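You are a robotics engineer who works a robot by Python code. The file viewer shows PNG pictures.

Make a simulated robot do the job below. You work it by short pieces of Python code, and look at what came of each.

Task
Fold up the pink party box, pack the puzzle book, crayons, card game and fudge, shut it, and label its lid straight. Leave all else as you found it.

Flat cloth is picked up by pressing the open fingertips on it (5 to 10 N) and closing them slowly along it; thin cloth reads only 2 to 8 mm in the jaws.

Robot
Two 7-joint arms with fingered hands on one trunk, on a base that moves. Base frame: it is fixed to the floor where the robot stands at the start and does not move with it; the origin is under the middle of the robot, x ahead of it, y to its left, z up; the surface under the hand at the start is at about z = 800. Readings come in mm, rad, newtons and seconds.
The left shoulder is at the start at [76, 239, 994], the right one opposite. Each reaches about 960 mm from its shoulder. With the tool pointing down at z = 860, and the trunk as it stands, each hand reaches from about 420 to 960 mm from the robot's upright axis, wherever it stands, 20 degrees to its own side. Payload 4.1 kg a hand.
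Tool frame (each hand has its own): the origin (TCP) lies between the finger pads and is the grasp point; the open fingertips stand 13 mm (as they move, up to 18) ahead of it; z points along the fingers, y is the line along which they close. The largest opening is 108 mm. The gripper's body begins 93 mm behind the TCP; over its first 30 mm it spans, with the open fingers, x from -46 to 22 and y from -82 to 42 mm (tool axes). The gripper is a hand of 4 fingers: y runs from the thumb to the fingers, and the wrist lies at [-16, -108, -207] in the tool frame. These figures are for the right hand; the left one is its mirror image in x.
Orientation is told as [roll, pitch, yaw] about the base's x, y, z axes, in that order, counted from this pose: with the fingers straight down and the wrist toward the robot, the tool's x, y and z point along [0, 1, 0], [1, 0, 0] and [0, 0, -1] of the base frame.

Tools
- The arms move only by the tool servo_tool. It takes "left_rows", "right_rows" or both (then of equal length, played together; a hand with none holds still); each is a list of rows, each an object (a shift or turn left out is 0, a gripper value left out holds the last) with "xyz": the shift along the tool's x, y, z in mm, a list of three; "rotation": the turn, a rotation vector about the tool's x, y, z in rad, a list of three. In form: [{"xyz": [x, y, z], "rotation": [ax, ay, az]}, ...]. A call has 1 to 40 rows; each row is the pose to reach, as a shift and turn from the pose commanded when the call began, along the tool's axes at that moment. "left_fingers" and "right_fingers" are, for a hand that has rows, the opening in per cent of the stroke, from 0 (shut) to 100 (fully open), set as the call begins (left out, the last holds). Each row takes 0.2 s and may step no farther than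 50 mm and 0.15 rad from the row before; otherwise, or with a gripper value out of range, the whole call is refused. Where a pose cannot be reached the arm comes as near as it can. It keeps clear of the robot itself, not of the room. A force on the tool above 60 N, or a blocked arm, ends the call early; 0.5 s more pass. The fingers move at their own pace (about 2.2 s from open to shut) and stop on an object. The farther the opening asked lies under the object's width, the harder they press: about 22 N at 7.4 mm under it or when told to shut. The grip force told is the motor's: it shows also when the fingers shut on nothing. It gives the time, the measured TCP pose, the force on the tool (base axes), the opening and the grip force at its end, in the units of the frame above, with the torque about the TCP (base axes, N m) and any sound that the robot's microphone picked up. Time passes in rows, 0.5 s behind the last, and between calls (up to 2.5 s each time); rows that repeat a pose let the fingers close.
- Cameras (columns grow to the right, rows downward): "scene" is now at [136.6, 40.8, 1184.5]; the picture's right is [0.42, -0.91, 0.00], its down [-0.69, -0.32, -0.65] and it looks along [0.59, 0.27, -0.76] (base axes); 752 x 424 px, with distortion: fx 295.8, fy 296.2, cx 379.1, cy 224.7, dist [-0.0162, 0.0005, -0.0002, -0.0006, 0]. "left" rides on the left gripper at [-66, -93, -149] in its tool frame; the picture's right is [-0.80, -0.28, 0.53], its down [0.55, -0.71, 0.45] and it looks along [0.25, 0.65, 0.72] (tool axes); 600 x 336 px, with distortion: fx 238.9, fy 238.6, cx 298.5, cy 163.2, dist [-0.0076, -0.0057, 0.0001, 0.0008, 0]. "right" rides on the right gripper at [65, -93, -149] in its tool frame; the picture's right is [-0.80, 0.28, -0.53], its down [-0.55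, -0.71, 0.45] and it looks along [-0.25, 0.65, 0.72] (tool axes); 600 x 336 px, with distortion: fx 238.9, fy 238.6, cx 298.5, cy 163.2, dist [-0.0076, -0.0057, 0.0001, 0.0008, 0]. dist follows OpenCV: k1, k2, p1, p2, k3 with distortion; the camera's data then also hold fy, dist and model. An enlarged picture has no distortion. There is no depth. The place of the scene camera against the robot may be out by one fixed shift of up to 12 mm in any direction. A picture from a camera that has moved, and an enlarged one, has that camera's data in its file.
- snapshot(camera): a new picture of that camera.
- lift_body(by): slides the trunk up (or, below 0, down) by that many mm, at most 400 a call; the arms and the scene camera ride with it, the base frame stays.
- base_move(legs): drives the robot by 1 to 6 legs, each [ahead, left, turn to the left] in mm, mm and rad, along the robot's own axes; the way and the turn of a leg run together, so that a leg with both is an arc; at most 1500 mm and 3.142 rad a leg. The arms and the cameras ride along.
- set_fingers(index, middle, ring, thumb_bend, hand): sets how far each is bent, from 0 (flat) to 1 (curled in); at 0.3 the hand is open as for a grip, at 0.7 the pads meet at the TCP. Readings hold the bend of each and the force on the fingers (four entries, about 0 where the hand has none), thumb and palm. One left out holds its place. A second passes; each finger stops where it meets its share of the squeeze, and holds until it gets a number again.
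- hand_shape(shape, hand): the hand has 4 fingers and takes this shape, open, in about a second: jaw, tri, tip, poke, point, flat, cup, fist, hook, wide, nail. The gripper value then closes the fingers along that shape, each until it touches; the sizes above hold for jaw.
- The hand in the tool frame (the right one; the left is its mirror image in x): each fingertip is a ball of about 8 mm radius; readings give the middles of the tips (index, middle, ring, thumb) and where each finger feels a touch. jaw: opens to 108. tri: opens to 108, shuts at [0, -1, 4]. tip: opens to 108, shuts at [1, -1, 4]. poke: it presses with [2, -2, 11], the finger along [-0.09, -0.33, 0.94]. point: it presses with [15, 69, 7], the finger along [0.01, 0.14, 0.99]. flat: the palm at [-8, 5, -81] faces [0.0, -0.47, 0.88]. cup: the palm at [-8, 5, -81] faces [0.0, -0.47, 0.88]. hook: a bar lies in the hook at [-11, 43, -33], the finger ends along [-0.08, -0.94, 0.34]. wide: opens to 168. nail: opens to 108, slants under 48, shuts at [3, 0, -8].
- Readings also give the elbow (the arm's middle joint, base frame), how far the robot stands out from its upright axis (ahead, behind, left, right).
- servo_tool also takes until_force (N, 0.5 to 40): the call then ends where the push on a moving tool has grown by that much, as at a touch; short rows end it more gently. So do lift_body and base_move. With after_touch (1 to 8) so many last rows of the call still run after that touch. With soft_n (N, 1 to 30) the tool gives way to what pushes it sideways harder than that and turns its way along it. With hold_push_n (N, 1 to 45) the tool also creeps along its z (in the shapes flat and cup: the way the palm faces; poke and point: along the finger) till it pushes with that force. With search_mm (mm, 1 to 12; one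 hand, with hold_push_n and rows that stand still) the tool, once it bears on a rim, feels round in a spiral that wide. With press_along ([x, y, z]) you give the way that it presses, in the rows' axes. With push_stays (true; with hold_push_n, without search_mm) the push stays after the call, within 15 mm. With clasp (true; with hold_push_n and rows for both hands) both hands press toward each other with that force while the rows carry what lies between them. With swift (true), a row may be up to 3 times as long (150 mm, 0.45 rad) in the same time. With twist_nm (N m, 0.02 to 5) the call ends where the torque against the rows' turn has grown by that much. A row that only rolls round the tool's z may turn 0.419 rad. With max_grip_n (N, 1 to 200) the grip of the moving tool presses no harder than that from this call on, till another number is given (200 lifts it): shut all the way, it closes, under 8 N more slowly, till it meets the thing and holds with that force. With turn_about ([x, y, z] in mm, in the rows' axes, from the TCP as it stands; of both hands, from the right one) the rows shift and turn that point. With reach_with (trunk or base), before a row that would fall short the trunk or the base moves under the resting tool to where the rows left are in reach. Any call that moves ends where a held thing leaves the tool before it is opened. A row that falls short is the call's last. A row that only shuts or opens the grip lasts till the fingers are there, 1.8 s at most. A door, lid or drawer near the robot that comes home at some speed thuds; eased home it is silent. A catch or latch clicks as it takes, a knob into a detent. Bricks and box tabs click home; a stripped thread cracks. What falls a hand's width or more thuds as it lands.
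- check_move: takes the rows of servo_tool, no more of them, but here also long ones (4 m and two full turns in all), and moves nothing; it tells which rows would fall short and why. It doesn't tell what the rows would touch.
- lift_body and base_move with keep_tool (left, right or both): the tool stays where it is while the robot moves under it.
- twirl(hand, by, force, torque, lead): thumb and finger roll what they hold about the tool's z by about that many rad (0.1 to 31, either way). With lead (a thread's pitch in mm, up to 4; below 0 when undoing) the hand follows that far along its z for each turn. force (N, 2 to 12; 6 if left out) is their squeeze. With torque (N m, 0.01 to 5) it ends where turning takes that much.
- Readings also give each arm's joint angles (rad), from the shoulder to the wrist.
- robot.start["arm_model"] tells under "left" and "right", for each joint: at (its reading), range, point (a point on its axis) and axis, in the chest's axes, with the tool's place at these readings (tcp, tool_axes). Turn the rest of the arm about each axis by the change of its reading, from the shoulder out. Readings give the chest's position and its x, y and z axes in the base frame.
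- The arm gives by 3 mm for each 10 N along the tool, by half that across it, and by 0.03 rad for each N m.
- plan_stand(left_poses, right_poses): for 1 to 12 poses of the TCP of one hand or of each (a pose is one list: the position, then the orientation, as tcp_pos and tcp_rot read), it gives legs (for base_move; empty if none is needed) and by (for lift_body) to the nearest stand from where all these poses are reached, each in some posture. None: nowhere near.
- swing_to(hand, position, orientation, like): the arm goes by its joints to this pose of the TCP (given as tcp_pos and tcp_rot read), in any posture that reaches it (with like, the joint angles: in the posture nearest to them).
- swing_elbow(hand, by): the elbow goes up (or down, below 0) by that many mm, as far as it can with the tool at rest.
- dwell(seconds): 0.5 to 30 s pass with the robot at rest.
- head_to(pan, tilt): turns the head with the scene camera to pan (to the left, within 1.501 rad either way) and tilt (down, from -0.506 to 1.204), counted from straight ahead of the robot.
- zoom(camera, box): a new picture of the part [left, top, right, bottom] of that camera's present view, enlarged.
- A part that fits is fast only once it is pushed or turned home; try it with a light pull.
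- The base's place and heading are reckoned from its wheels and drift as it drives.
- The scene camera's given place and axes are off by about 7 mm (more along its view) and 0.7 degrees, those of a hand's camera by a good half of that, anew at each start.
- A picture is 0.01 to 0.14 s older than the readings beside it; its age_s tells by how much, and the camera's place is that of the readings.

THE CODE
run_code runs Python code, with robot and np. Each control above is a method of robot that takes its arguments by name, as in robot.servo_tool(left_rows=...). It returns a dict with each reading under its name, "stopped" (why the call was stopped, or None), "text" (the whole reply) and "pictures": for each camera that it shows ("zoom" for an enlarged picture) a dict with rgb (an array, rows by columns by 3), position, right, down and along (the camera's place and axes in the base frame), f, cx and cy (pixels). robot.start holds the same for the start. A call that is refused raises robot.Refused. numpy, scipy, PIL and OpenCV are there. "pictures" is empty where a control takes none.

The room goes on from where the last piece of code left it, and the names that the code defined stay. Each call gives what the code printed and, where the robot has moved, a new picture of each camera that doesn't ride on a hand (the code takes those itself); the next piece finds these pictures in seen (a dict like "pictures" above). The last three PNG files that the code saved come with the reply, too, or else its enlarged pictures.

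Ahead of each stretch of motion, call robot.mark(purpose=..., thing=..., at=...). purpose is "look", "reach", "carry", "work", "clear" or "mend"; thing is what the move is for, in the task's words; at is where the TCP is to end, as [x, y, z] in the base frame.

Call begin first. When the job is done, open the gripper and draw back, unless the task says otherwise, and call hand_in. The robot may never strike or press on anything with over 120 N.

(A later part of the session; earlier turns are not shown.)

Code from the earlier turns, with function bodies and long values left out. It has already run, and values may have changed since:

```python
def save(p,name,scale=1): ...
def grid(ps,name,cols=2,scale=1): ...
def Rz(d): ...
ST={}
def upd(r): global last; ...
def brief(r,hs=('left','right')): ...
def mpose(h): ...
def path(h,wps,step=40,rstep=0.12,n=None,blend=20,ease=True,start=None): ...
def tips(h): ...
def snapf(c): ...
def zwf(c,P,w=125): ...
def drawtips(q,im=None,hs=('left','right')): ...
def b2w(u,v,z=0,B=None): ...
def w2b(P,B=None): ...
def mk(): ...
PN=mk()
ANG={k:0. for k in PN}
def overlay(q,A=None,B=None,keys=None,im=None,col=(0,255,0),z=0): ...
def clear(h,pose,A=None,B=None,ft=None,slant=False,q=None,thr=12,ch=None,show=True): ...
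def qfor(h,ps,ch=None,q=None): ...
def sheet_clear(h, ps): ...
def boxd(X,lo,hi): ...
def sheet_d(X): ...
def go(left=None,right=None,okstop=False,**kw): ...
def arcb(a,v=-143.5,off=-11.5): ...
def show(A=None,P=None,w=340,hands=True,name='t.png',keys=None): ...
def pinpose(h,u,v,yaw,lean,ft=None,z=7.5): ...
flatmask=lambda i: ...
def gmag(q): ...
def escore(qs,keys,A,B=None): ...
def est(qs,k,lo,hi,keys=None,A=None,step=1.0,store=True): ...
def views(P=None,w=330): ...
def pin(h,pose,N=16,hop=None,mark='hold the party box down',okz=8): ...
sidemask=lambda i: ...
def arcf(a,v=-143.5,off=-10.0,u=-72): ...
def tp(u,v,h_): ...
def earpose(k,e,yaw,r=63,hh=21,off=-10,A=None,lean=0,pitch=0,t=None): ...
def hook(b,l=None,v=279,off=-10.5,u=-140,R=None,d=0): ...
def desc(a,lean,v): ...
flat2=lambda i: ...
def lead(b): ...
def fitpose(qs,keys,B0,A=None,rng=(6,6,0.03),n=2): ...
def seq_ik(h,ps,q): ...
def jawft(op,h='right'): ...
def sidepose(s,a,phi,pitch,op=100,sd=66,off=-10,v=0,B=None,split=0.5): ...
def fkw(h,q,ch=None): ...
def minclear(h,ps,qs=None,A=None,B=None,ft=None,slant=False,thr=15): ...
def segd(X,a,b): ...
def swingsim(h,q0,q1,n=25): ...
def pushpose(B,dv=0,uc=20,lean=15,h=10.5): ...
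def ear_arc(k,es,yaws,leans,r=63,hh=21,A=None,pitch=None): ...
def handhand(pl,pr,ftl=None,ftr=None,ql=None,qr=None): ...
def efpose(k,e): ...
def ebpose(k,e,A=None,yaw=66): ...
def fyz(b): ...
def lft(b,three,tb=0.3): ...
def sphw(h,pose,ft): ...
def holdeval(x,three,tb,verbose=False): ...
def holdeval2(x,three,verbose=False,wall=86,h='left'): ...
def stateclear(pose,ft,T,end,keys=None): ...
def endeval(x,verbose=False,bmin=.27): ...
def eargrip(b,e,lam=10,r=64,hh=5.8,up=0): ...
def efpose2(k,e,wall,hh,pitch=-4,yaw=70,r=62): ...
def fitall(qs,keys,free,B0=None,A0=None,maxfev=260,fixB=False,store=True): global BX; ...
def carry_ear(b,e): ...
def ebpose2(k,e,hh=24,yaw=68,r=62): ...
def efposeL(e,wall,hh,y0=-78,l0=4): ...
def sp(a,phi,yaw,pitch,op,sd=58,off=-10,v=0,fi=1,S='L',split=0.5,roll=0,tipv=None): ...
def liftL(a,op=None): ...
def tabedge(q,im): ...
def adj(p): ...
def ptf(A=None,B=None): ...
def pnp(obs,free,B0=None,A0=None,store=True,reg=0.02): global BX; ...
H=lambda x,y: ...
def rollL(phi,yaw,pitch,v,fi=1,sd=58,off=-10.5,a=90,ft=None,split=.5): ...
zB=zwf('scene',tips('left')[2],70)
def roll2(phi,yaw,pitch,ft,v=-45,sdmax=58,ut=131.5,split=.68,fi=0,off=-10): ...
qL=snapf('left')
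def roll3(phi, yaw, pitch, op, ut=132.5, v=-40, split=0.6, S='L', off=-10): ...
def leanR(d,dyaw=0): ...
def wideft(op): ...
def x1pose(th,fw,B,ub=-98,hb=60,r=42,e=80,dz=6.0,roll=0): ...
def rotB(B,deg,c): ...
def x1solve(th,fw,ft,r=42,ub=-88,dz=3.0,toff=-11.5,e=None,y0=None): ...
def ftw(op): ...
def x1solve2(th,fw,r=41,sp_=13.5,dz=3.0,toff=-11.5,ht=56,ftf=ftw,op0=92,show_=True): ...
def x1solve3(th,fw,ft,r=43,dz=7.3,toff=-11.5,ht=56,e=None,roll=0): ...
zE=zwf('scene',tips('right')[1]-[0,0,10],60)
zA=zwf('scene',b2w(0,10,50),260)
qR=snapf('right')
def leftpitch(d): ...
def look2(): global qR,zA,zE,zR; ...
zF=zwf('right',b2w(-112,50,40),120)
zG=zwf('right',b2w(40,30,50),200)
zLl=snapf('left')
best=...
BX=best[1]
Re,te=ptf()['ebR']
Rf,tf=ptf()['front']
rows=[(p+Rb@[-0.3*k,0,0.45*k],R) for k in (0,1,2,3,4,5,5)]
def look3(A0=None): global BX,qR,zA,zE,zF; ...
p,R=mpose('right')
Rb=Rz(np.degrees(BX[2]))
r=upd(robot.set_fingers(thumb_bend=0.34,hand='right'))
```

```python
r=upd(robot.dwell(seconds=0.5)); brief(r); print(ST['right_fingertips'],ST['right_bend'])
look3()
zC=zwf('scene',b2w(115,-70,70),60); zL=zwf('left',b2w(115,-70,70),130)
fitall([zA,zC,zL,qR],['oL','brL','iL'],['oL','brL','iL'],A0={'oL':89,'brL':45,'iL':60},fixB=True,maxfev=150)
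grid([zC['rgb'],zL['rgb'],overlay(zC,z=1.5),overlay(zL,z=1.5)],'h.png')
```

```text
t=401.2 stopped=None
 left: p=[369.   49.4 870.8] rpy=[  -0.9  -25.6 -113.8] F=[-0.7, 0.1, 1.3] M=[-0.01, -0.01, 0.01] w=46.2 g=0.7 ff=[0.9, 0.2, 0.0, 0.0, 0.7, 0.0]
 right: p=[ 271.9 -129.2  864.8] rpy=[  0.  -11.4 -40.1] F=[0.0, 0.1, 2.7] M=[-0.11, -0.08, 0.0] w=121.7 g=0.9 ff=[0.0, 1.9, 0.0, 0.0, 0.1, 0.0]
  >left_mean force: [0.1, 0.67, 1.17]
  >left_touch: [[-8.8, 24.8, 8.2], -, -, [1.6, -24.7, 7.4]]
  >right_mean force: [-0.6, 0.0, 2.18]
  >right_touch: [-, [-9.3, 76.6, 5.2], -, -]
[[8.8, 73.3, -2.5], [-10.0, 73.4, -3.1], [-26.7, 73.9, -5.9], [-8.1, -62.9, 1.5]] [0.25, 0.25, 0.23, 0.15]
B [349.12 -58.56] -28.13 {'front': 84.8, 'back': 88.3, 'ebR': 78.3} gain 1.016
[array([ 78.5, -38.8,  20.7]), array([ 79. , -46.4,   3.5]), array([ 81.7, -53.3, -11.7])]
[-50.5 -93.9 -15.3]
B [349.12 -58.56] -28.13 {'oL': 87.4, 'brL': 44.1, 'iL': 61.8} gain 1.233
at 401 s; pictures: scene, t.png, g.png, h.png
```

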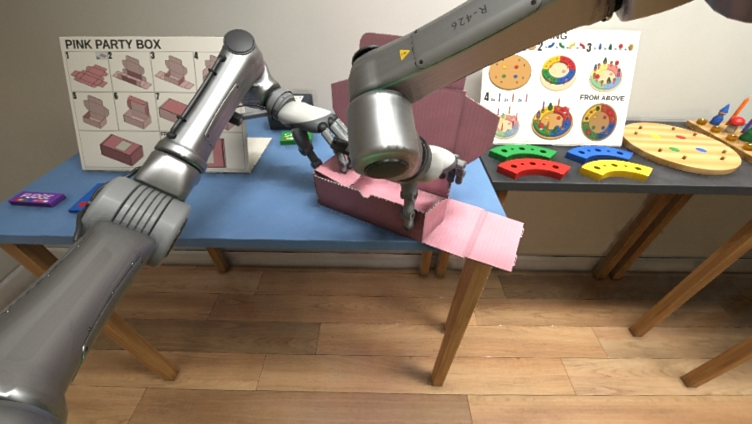

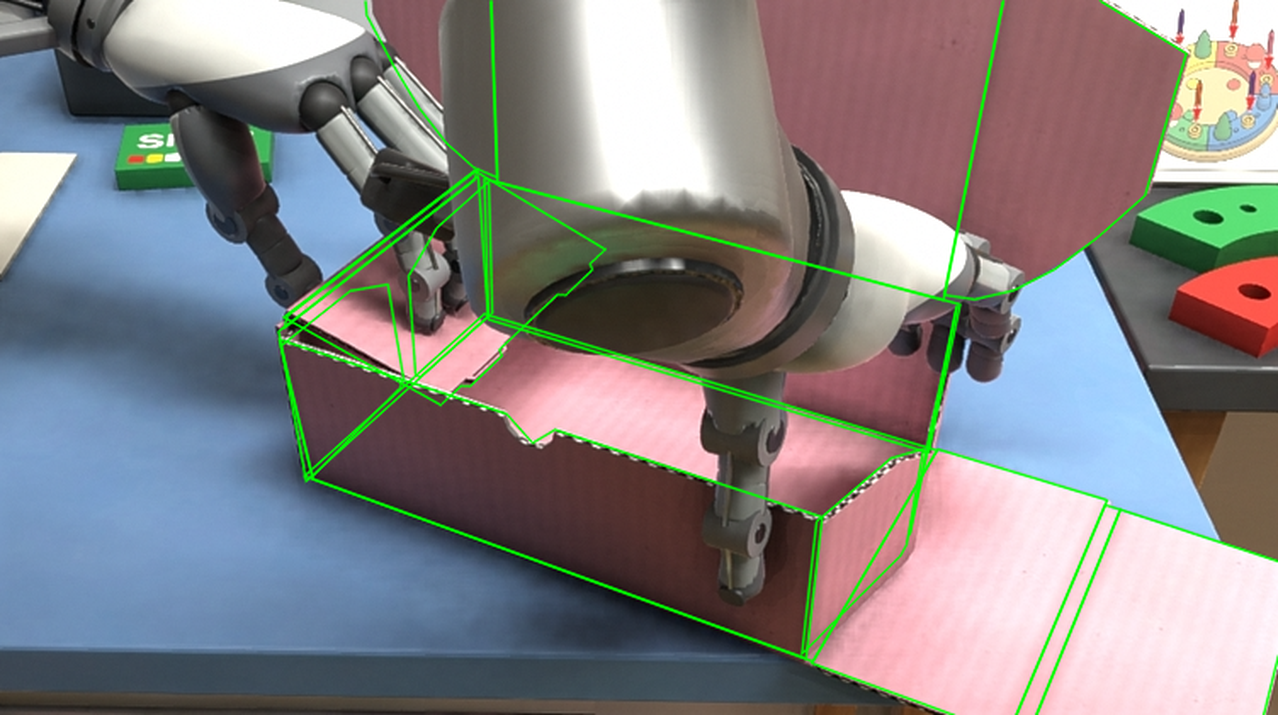

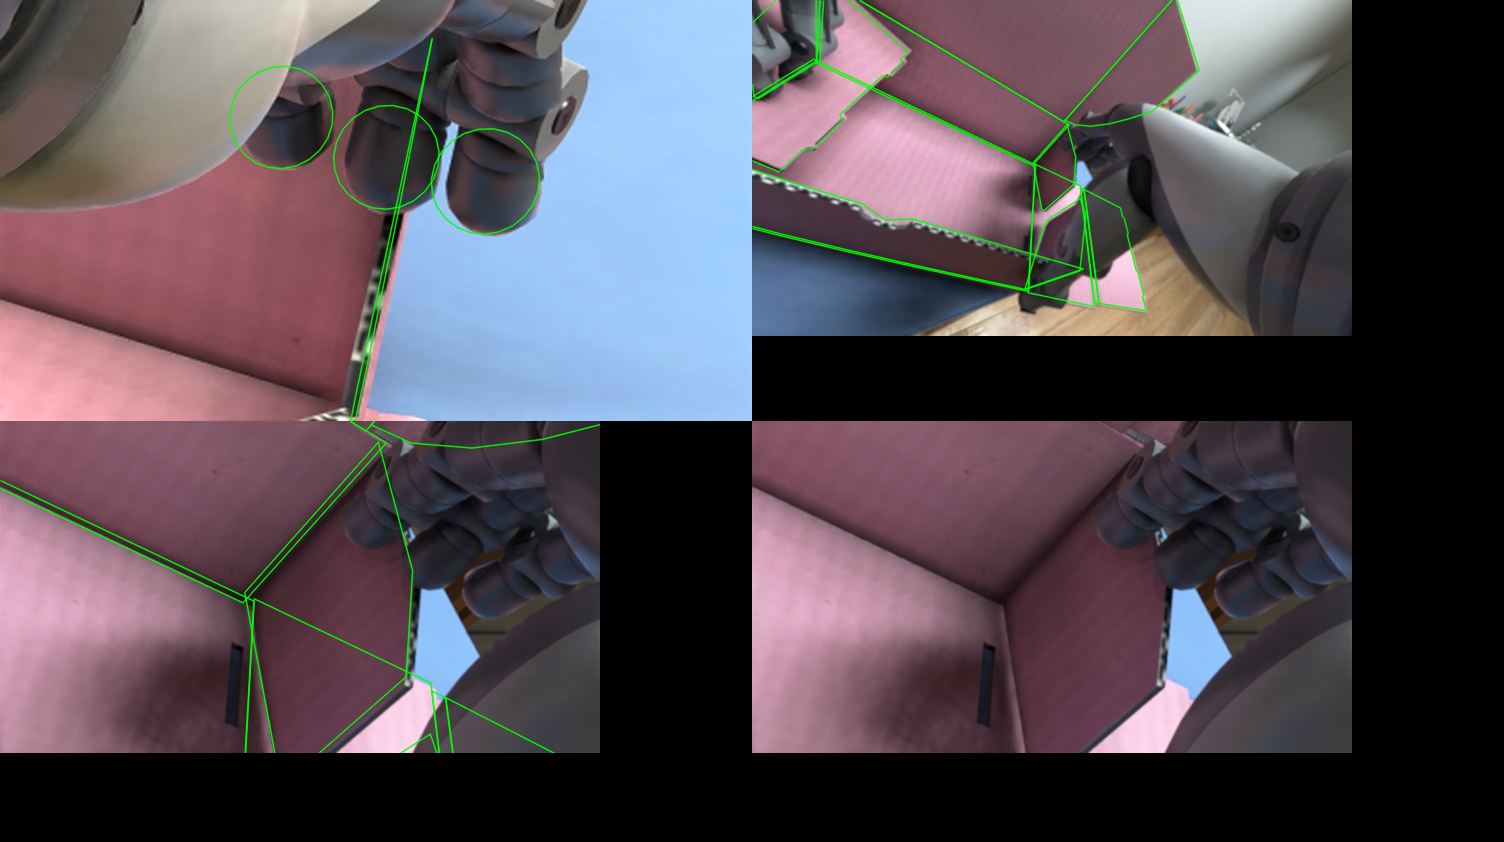

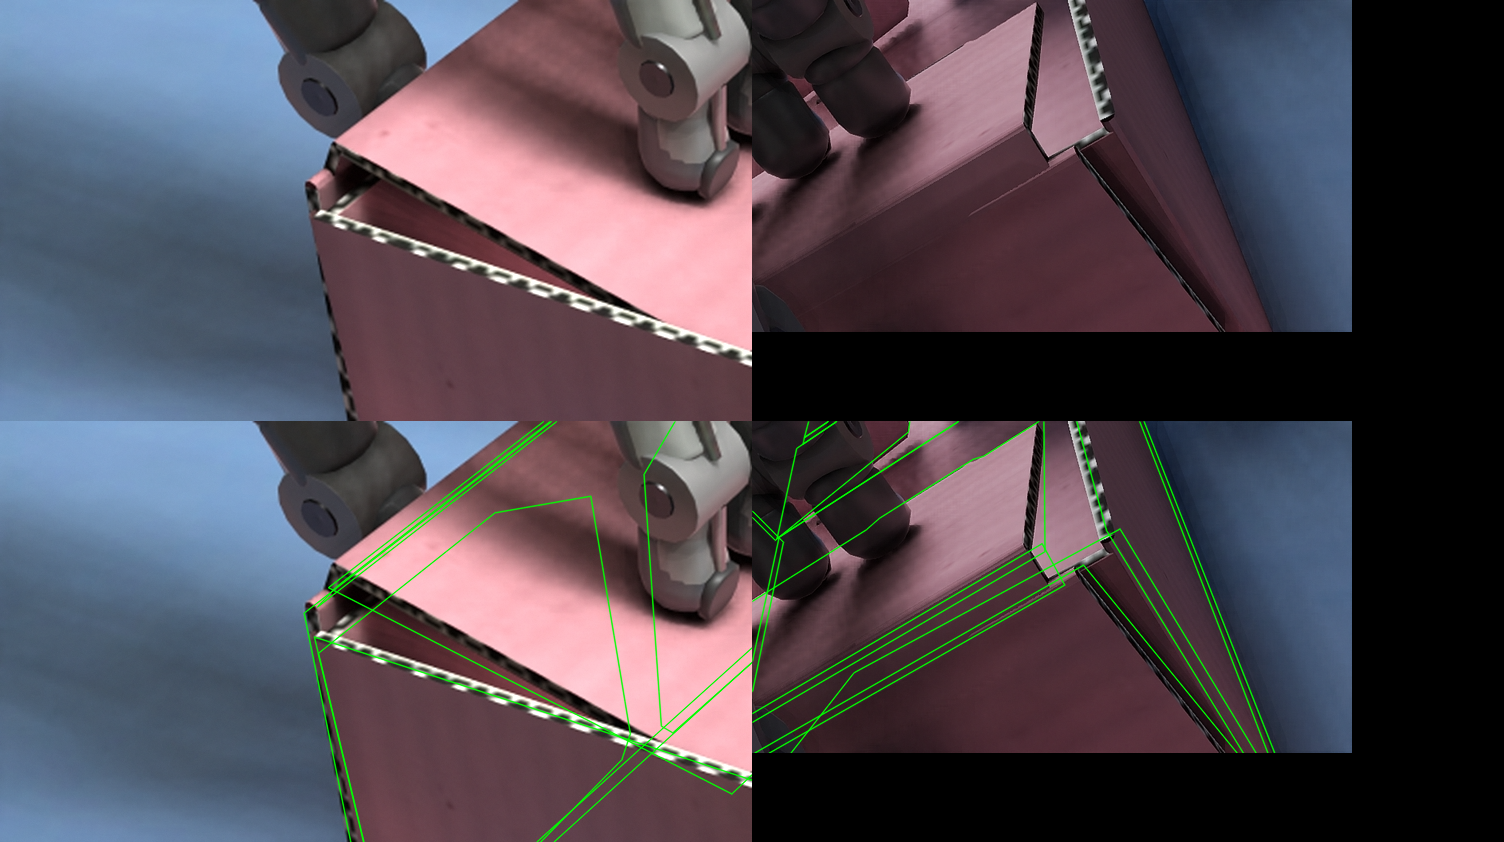

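```python
print(PN)
look3()
```

```text
{'base': (None, None, None, [(120.6, -76.7), (120.6, 76.7), (-120.6, 76.7), (-120.6, -76.7)]), 'front': ('base', (0, -76.7), (0, 1, 0), [(117.3, -76.7), (117.3, -153.6), (10.5, -153.6), (0, -143), (-10.5, -153.6), (-117.3, -153.6), (-117.3, -76.7)]), 'back': ('base', (0, 76.7), (0, -1, 0), [(117.3, 76.7), (117.3, 153.6), (-117.3, 153.6), (-117.3, 76.7)]), 'lid': ('back', (0, 153.6), (0, -1, 0), [(110, 153.6), (110, 304.2), (-110, 304.2), (-110, 153.6)]), 'tuck': ('lid', (0, 304.2), (0, -1, 0), [(105.4, 304.2), (105.4, 355), (100, 368), (86, 375), (-86, 375), (-100, 368), (-105.4, 355), (-105.4, 304.2)]), 'efL': ('front', (117.3, 0), (1, 0, 0), [(117.3, -80), (186, -80), (189.6, -83.5), (189.6, -136), (164.5, -148.6), (117.3, -151.9)]), 'ebL': ('back', (117.3, 0), (1, 0, 0), [(117.3, 80), (186, 80), (189.6, 83.5), (189.6, 136), (164.5, 148.6), (117.3, 151.9)]), 'oL': ('base', (120.6, 0), (1, 0, 0), [(120.6, -77.8), (197.7, -77.8), (197.7, 77.8), (120.6, 77.8)]), 'brL': ('oL', (197.7, 0), (1, 0, 0), [(197.7, -74), (204.3, -74), (204.3, 74), (197.7, 74)]), 'iL': ('brL', (204.3, 0), (1, 0, 0), [(204.3, -74), (279.3, -71), (279.3, -56), (282.2, -53), (282.2, -28), (279.3, -25), (279.3, 25), (282.2, 28), (282.2, 53), (279.3, 56), (279.3, 71), (204.3, 74)]), 'dL': ('lid', (110, 0), (1, 0, 0), [(110, 156), (123, 158), (138, 167), (152, 181), (165, 199), (177.7, 220), (177.7, 274), (110, 297.5)]), 'efR': ('front', (-117.3, 0), (-1, 0, 0), [(-117.3, -80), (-186, -80), (-189.6, -83.5), (-189.6, -136), (-164.5, -148.6), (-117.3, -151.9)]), 'ebR': ('back', (-117.3, 0), (-1, 0, 0), [(-117.3, 80), (-186, 80), (-189.6, 83.5), (-189.6, 136), (-164.5, 148.6), (-117.3, 151.9)]), 'oR': ('base', (-120.6, 0), (-1, 0, 0), [(-120.6, -77.8), (-197.7, -77.8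), (-197.7, 77.8), (-120.6, 77.8)]), 'brR': ('oR', (-197.7, 0), (-1, 0, 0), [(-197.7, -74), (-204.3, -74), (-204.3, 74), (-197.7, 74)]), 'iR': ('brR', (-204.3, 0), (-1, 0, 0), [(-204.3, -74), (-279.3, -71), (-279.3, -56), (-282.2, -53), (-282.2, -28), (-279.3, -25), (-279.3, 25), (-282.2, 28), (-282.2, 53), (-279.3, 56), (-279.3, 71), (-204.3, 74)]), 'dR': ('lid', (-110, 0), (-1, 0, 0), [(-110, 156), (-123, 158), (-138, 167), (-152, 181), (-165, 199), (-177.7, 220), (-177.7, 274), (-110, 297.5)])}
B [349.13 -58.57] -28.14 {'front': 84.8, 'back': 88.3, 'ebR': 78.3} gain 1.001
[array([ 78.5, -38.8,  20.7]), array([ 79. , -46.4,   3.5]), array([ 81.8, -53.2, -11.8])]
[-50.5 -93.9 -15.3]
at 401 s; pictures: t.png, g.png
```

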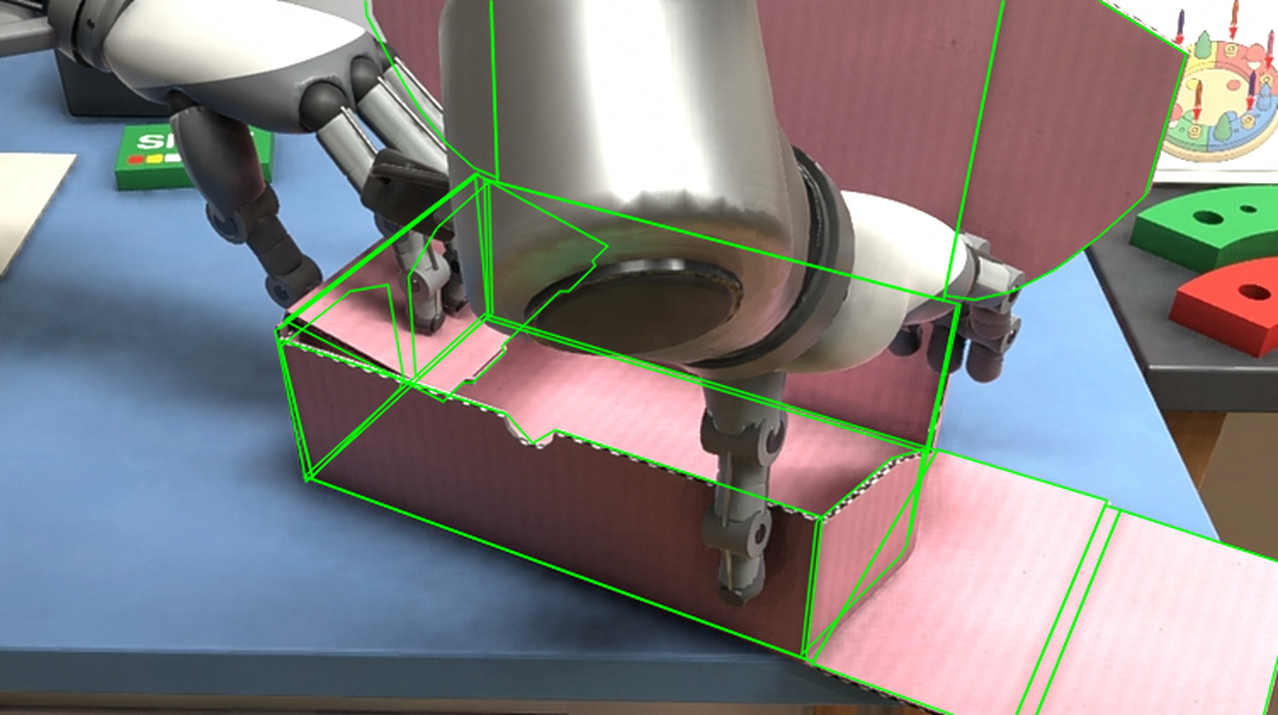

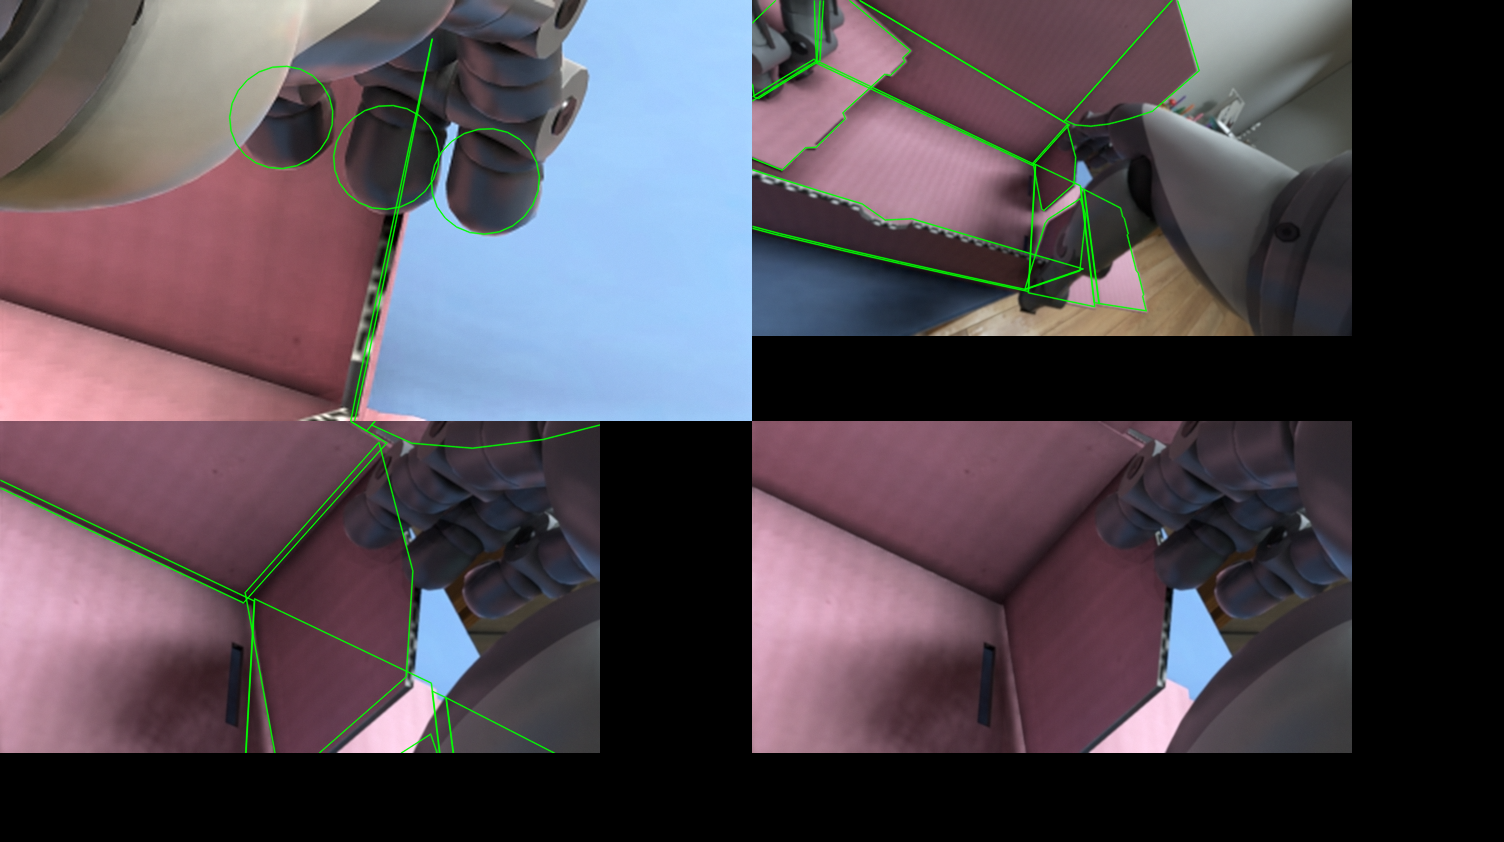

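```python
robot.mark(purpose="work",thing="pink party box front wall",at=[272,-129,865])
r=upd(robot.set_fingers(thumb_bend=0.415,hand='right')); brief(r); print(r['right_fingertips'],r['right_bend'])
look3()
```

```text
t=402.1 stopped=None
 left: p=[369.1  49.4 870.8] rpy=[  -0.9  -25.6 -113.8] F=[0.9, 0.6, 0.8] M=[-0.03, 0.02, 0.0] w=46.2 g=0.7 ff=[1.0, 0.3, 0.1, 0.0, 0.7, 0.0]
 right: p=[ 272.  -129.2  864.8] rpy=[  0.  -11.4 -40.1] F=[-0.1, 0.5, 2.7] M=[-0.12, -0.08, -0.04] w=117.6 g=1.4 ff=[0.0, 2.0, 0.0, 0.0, 0.0, 0.1]
  >left_mean force: [-0.34, 0.78, 1.46]
  >left_touch: [[-8.7, 24.4, 9.1], -, -, [1.8, -25.2, 7.5]]
  >right_mean force: [-0.36, 0.21, 1.96]
  >right_touch: [-, [-9.3, 75.6, 5.2], -, -]
[[8.8, 73.3, -2.5], [-10.0, 73.4, -3.1], [-26.7, 73.9, -5.9], [-6.9, -59.3, 1.3]] [0.25, 0.25, 0.23, 0.16]
B [349.1  -58.54] -28.15 {'front': 84.9, 'back': 88.2, 'ebR': 78.4} gain 1.001
[array([ 78.5, -38.8,  20.7]), array([ 79. , -46.3,   3.5]), array([ 81.7, -53.1, -11.8])]
[-51.  -93.4 -11.5]
at 402 s; pictures: scene, t.png, g.png
```

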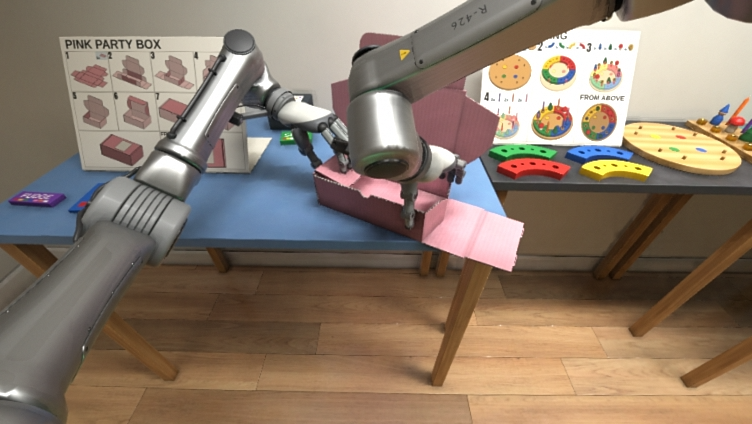

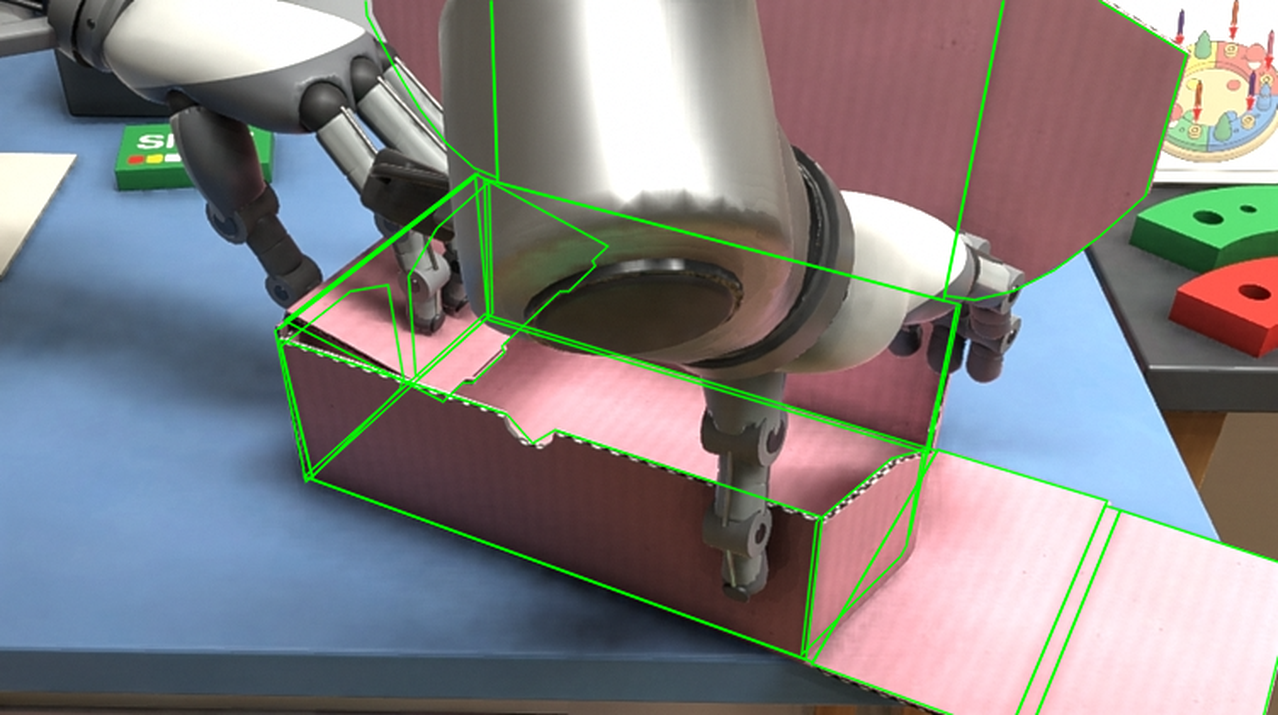

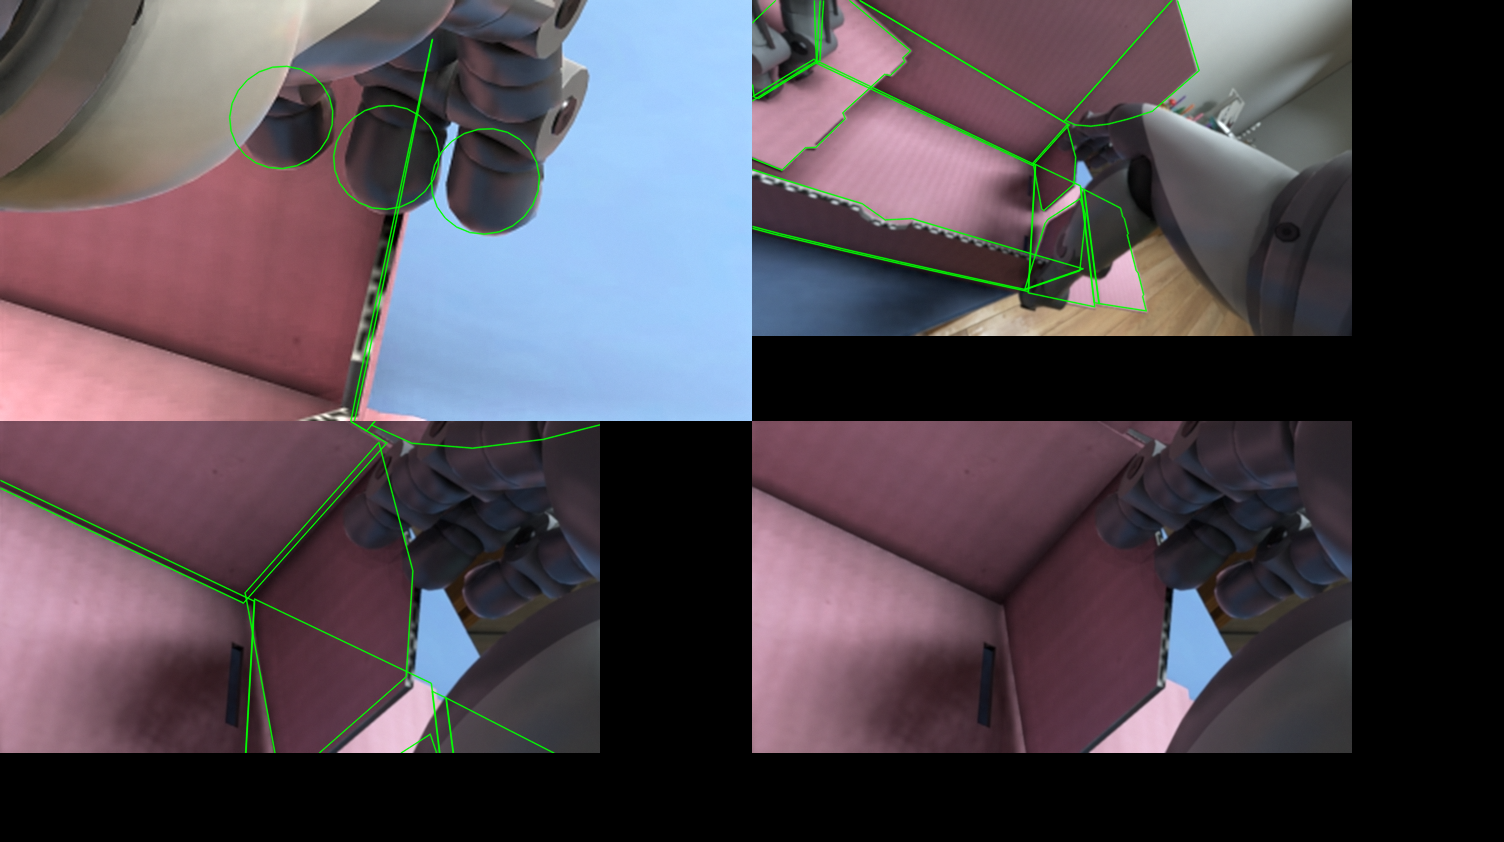

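```python
r=upd(robot.set_fingers(thumb_bend=0.52,hand='right')); brief(r); print(r['right_fingertips'],r['right_bend'])
look3({'front':87})
```

```text
t=403.1 stopped=None
 left: p=[369.1  49.3 870.7] rpy=[  -0.9  -25.6 -113.8] F=[0.1, 0.4, 0.9] M=[0.0, 0.01, -0.02] w=46.2 g=0.8 ff=[0.8, 0.0, 0.0, 0.0, 0.5, 0.1]
 right: p=[ 272.  -129.3  864.7] rpy=[ -0.1 -11.3 -40. ] F=[-0.3, -0.5, 1.3] M=[-0.11, -0.12, -0.04] w=113.8 g=0.7 ff=[0.1, 1.8, 0.1, 0.0, 0.0, 0.0]
  >left_mean force: [-0.08, 0.56, 1.14]
  >left_touch: [[-8.5, 24.7, 9.0], -, -, [2.2, -25.4, 7.2]]
  >right_mean force: [-0.91, 0.15, 1.82]
  >right_touch: [-, [-8.8, 75.6, 6.4], -, -]
[[8.8, 73.3, -2.5], [-10.0, 73.4, -3.1], [-26.7, 73.9, -5.9], [-6.5, -54.2, 2.3]] [0.25, 0.24, 0.23, 0.22]
B [349.62 -59.17] -28.0 {'front': 86.9, 'back': 88.5, 'ebR': 78.3} gain 1.043
[array([ 78.4, -39.3,  21.1]), array([ 79. , -46.9,   3.9]), array([ 81.7, -53.7, -11.3])]
[-50.3 -93.8  -9.1]
at 403 s; pictures: scene, t.png, g.png
```

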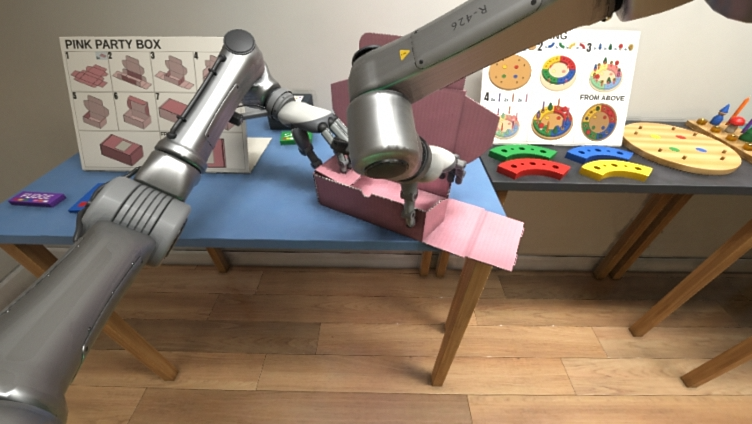

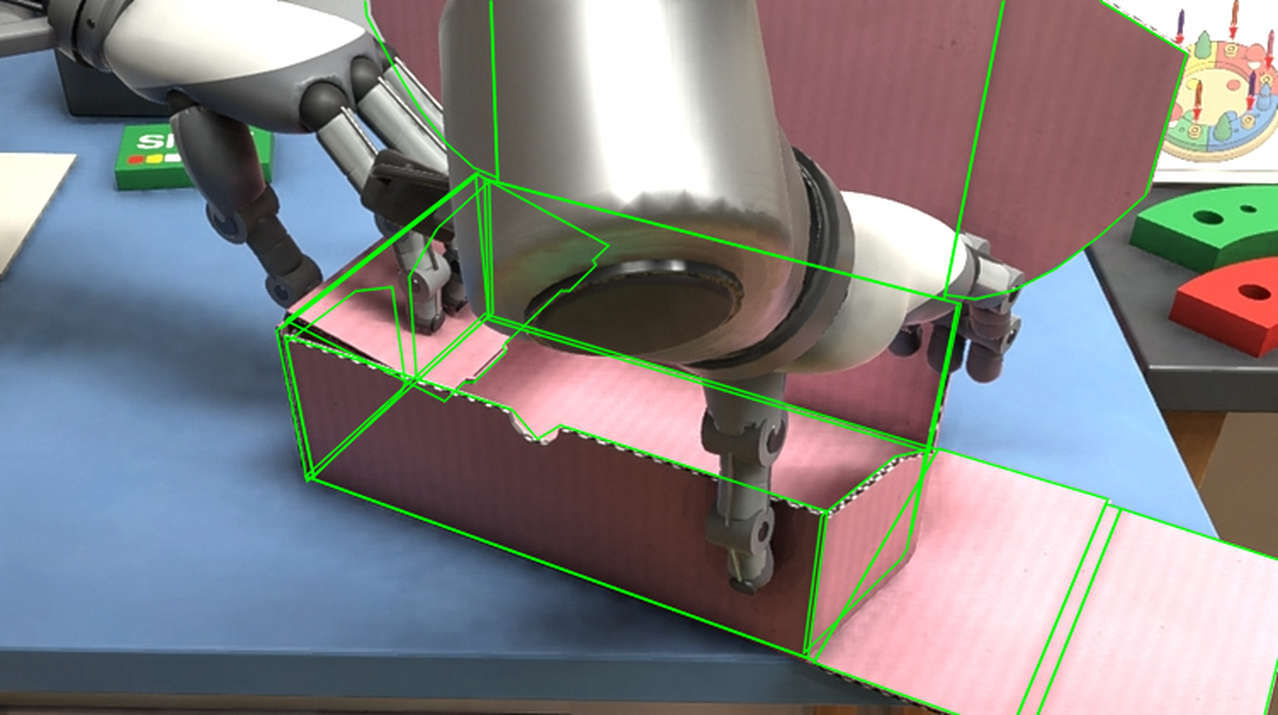

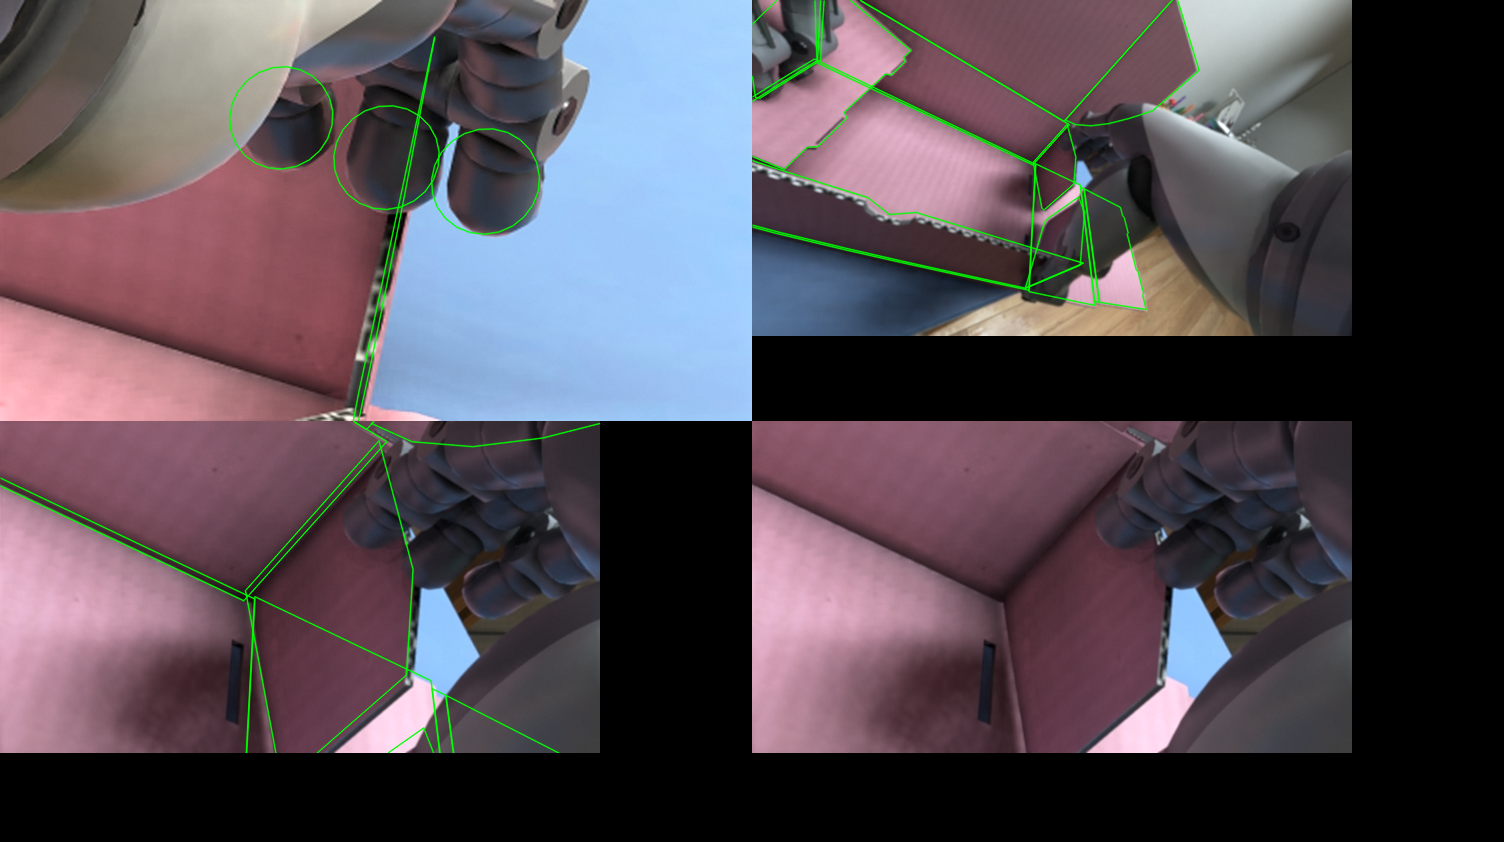

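```python
print('now',[w2b(t).round(1) for t in tips('left')])
plan=[(120,-114,-16,50),(135,-115,-8,43),(150,-116,-3,33),(165,-116,0,21),(180,-116,2,8)]
ps=[];fts=[];As=[]
for phi,yaw,pitch,op in plan:
    p,sd,ft=roll3(phi,yaw,pitch,op,ut=131.5,split=.5)
    ps.append(p);fts.append(ft);As.append({'oL':90,'brL':phi*.5,'iL':phi*.5})
    print(phi,sd,p[0].round(1),[w2b(p[0]+p[1]@f).round(1) for f in ft])
o=qfor('left',ps)
for k,p,ft,A in zip(o,ps,fts,As):
    print(k[0].round(2),round(k[1],4),round(k[3],2),handhand(p,mpose('right'),ft,None,k[0],np.array(ST['right_joint angles']))); clear('left',p,A=A,ft=ft,q=k[0],thr=6)
print(sheet_clear('left',ps))
```

```text
now [array([ 76.5, -40.8,  76.2]), array([ 74.9, -21.5,  77.1]), array([78.4, -4.6, 80. ]), array([132.8, -33.1,  50.3])]
120 53.5 [366.3  43.4 858.6] [array([ 63.6, -40. ,  60.8]), array([ 64.4, -21. ,  60.9]), array([66.8, -3.1, 64.8]), array([131.4, -32.7,  43.1])]
135 54.0 [368.1  45.1 850.2] [array([ 69.2, -40. ,  47. ]), array([ 69.8, -21. ,  47.1]), array([71.3, -3.1, 51. ]), array([131.5, -31.8,  39.8])]
150 52.0 [371.   49.  843.4] [array([ 79.6, -40. ,  37.3]), array([ 79.9, -21. ,  37.3]), array([80.7, -3. , 41.3]), array([131.6, -31.2,  35.9])]
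165 47.5 [374.   54.2 840.7] [array([ 92.1, -40. ,  33.2]), array([ 92.6, -21. ,  33.2]), array([93.2, -3. , 37.2]), array([131.5, -31.7,  34.4])]
180 38.0 [376.5  58.4 845.5] [array([104. , -40. ,  37.6]), array([104.6, -21. ,  37.6]), array([105.1,  -3. ,  41.6]), array([129.6, -32.3,  39.6])]
[ 1.22  0.54 -0.42  1.13  1.89 -1.8  -1.1 ] 0.0 0.17 (114.8, 'index', 'cam')
    [(-0.1, 'iL', 'middle_tip'), (0.2, 'iL', 'index_tip'), (0.8, 'oL', 'thumb_tip'), (2.0, 'iL', 'ring_tip'), (5.0, 'efL', 'thumb_tip')]
[ 1.24  0.54 -0.49  1.18  1.82 -1.81 -1.09] 0.0 0.16 (113.1, 'palm', 'cam')
    [(-0.2, 'iL', 'middle_tip'), (0.2, 'iL', 'index_tip'), (0.9, 'oL', 'thumb_tip'), (1.6, 'iL', 'ring_tip'), (5.0, 'efL', 'thumb_tip')]
[ 1.25  0.54 -0.53  1.19  1.77 -1.83 -1.1 ] 0.0 0.15 (113.6, 'palm', 'cam')
    [(-0.1, 'iL', 'middle_tip'), (0.2, 'iL', 'index_tip'), (1.0, 'oL', 'thumb_tip'), (1.2, 'iL', 'ring_tip'), (5.0, 'oL', 'thumb'), (5.1, 'efL', 'thumb_tip')]
[ 1.26  0.54 -0.55  1.2   1.74 -1.83 -1.1 ] 0.0 0.15 (115.6, 'palm', 'cam')
    [(-0.2, 'iL', 'middle_tip'), (0.2, 'iL', 'index_tip'), (0.2, 'iL', 'ring_tip'), (0.9, 'oL', 'thumb_tip'), (3.4, 'oL', 'thumb'), (5.0, 'efL', 'thumb_tip')]
[ 1.27  0.55 -0.56  1.2   1.72 -1.84 -1.1 ] 0.0013 0.14 (115.2, 'palm', 'cam')
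    [(-1.0, 'oL', 'thumb_tip'), (-0.9, 'iL', 'ring_tip'), (-0.4, 'iL', 'middle_tip'), (0.2, 'iL', 'index_tip'), (0.5, 'oL', 'thumb'), (1.6, 'brL', 'thumb'), (1.7, 'efL', 'ring_tip'), (1.9, 'efL', 'middle_tip'), (2.8, 'efL', 'index_tip')]
93.58907629857148
at 403 s; pictures: none, as the robot has not moved
```

```python
robot.mark(purpose="work",thing="pink party box left inner wall",at=ps[1][0].round().tolist())
P=path('left',ps[:2],step=8,rstep=0.06,blend=5)
print(len(P))
r=go(left=P,lf=44,okstop=True,max_grip_n=8)
print([w2b(t).round(1) for t in tips('left')])
def lookL(A0=None,free=['oL','brL','iL','front','back']):
    global zA,qR,zB,qL,zC
    zA=zwf('scene',b2w(0,10,50),260); zB=zwf('scene',b2w(100,-10,45),110); qR=snapf('right'); qL=snapf('left'); zC=zwf('right',b2w(100,0,40),160)
    fitall([zA,qR,zB,zC],['base','oL','brL','iL','front','back','oR','iR','efR','ebR','lid','dR'],free,A0=A0,maxfev=600)
    save(overlay(zA,z=1.5),'t.png',1.5); grid([zB,overlay(zB,z=1.5),zC,overlay(zC,z=1.5),qL,qR],'g.png',scale=1.0)
lookL({'brL':55,'iL':80})
```

```text
7
t=405.0 stopped=None
 left: p=[366.7  44.5 853. ] rpy=[   0.    -7.9 -114.8] F=[0.5, 0.3, 2.0] M=[0.0, -0.02, -0.03] w=46.8 g=0.1 ff=[0.4, 1.0, 0.1, 0.0, 0.6, 0.0]
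  >left_touch: [[-8.8, 23.4, 8.4], [12.9, 28.0, 11.2], -, [2.6, -24.6, 4.8]]
  >right_touch: [-, [-10.0, 76.1, 5.2], -, -]
[array([ 68.7, -41.1,  49.3]), array([ 69.5, -21.9,  50.1]), array([69.6, -5.1, 53.9]), array([132.2, -31.9,  41.6])]
B [348.96 -58.7 ] -28.02 {'oL': 88.1, 'brL': 56.0, 'iL': 76.4, 'front': 87.2, 'back': 88.6} gain 1.061
at 405 s; pictures: scene, t.png, g.png
```

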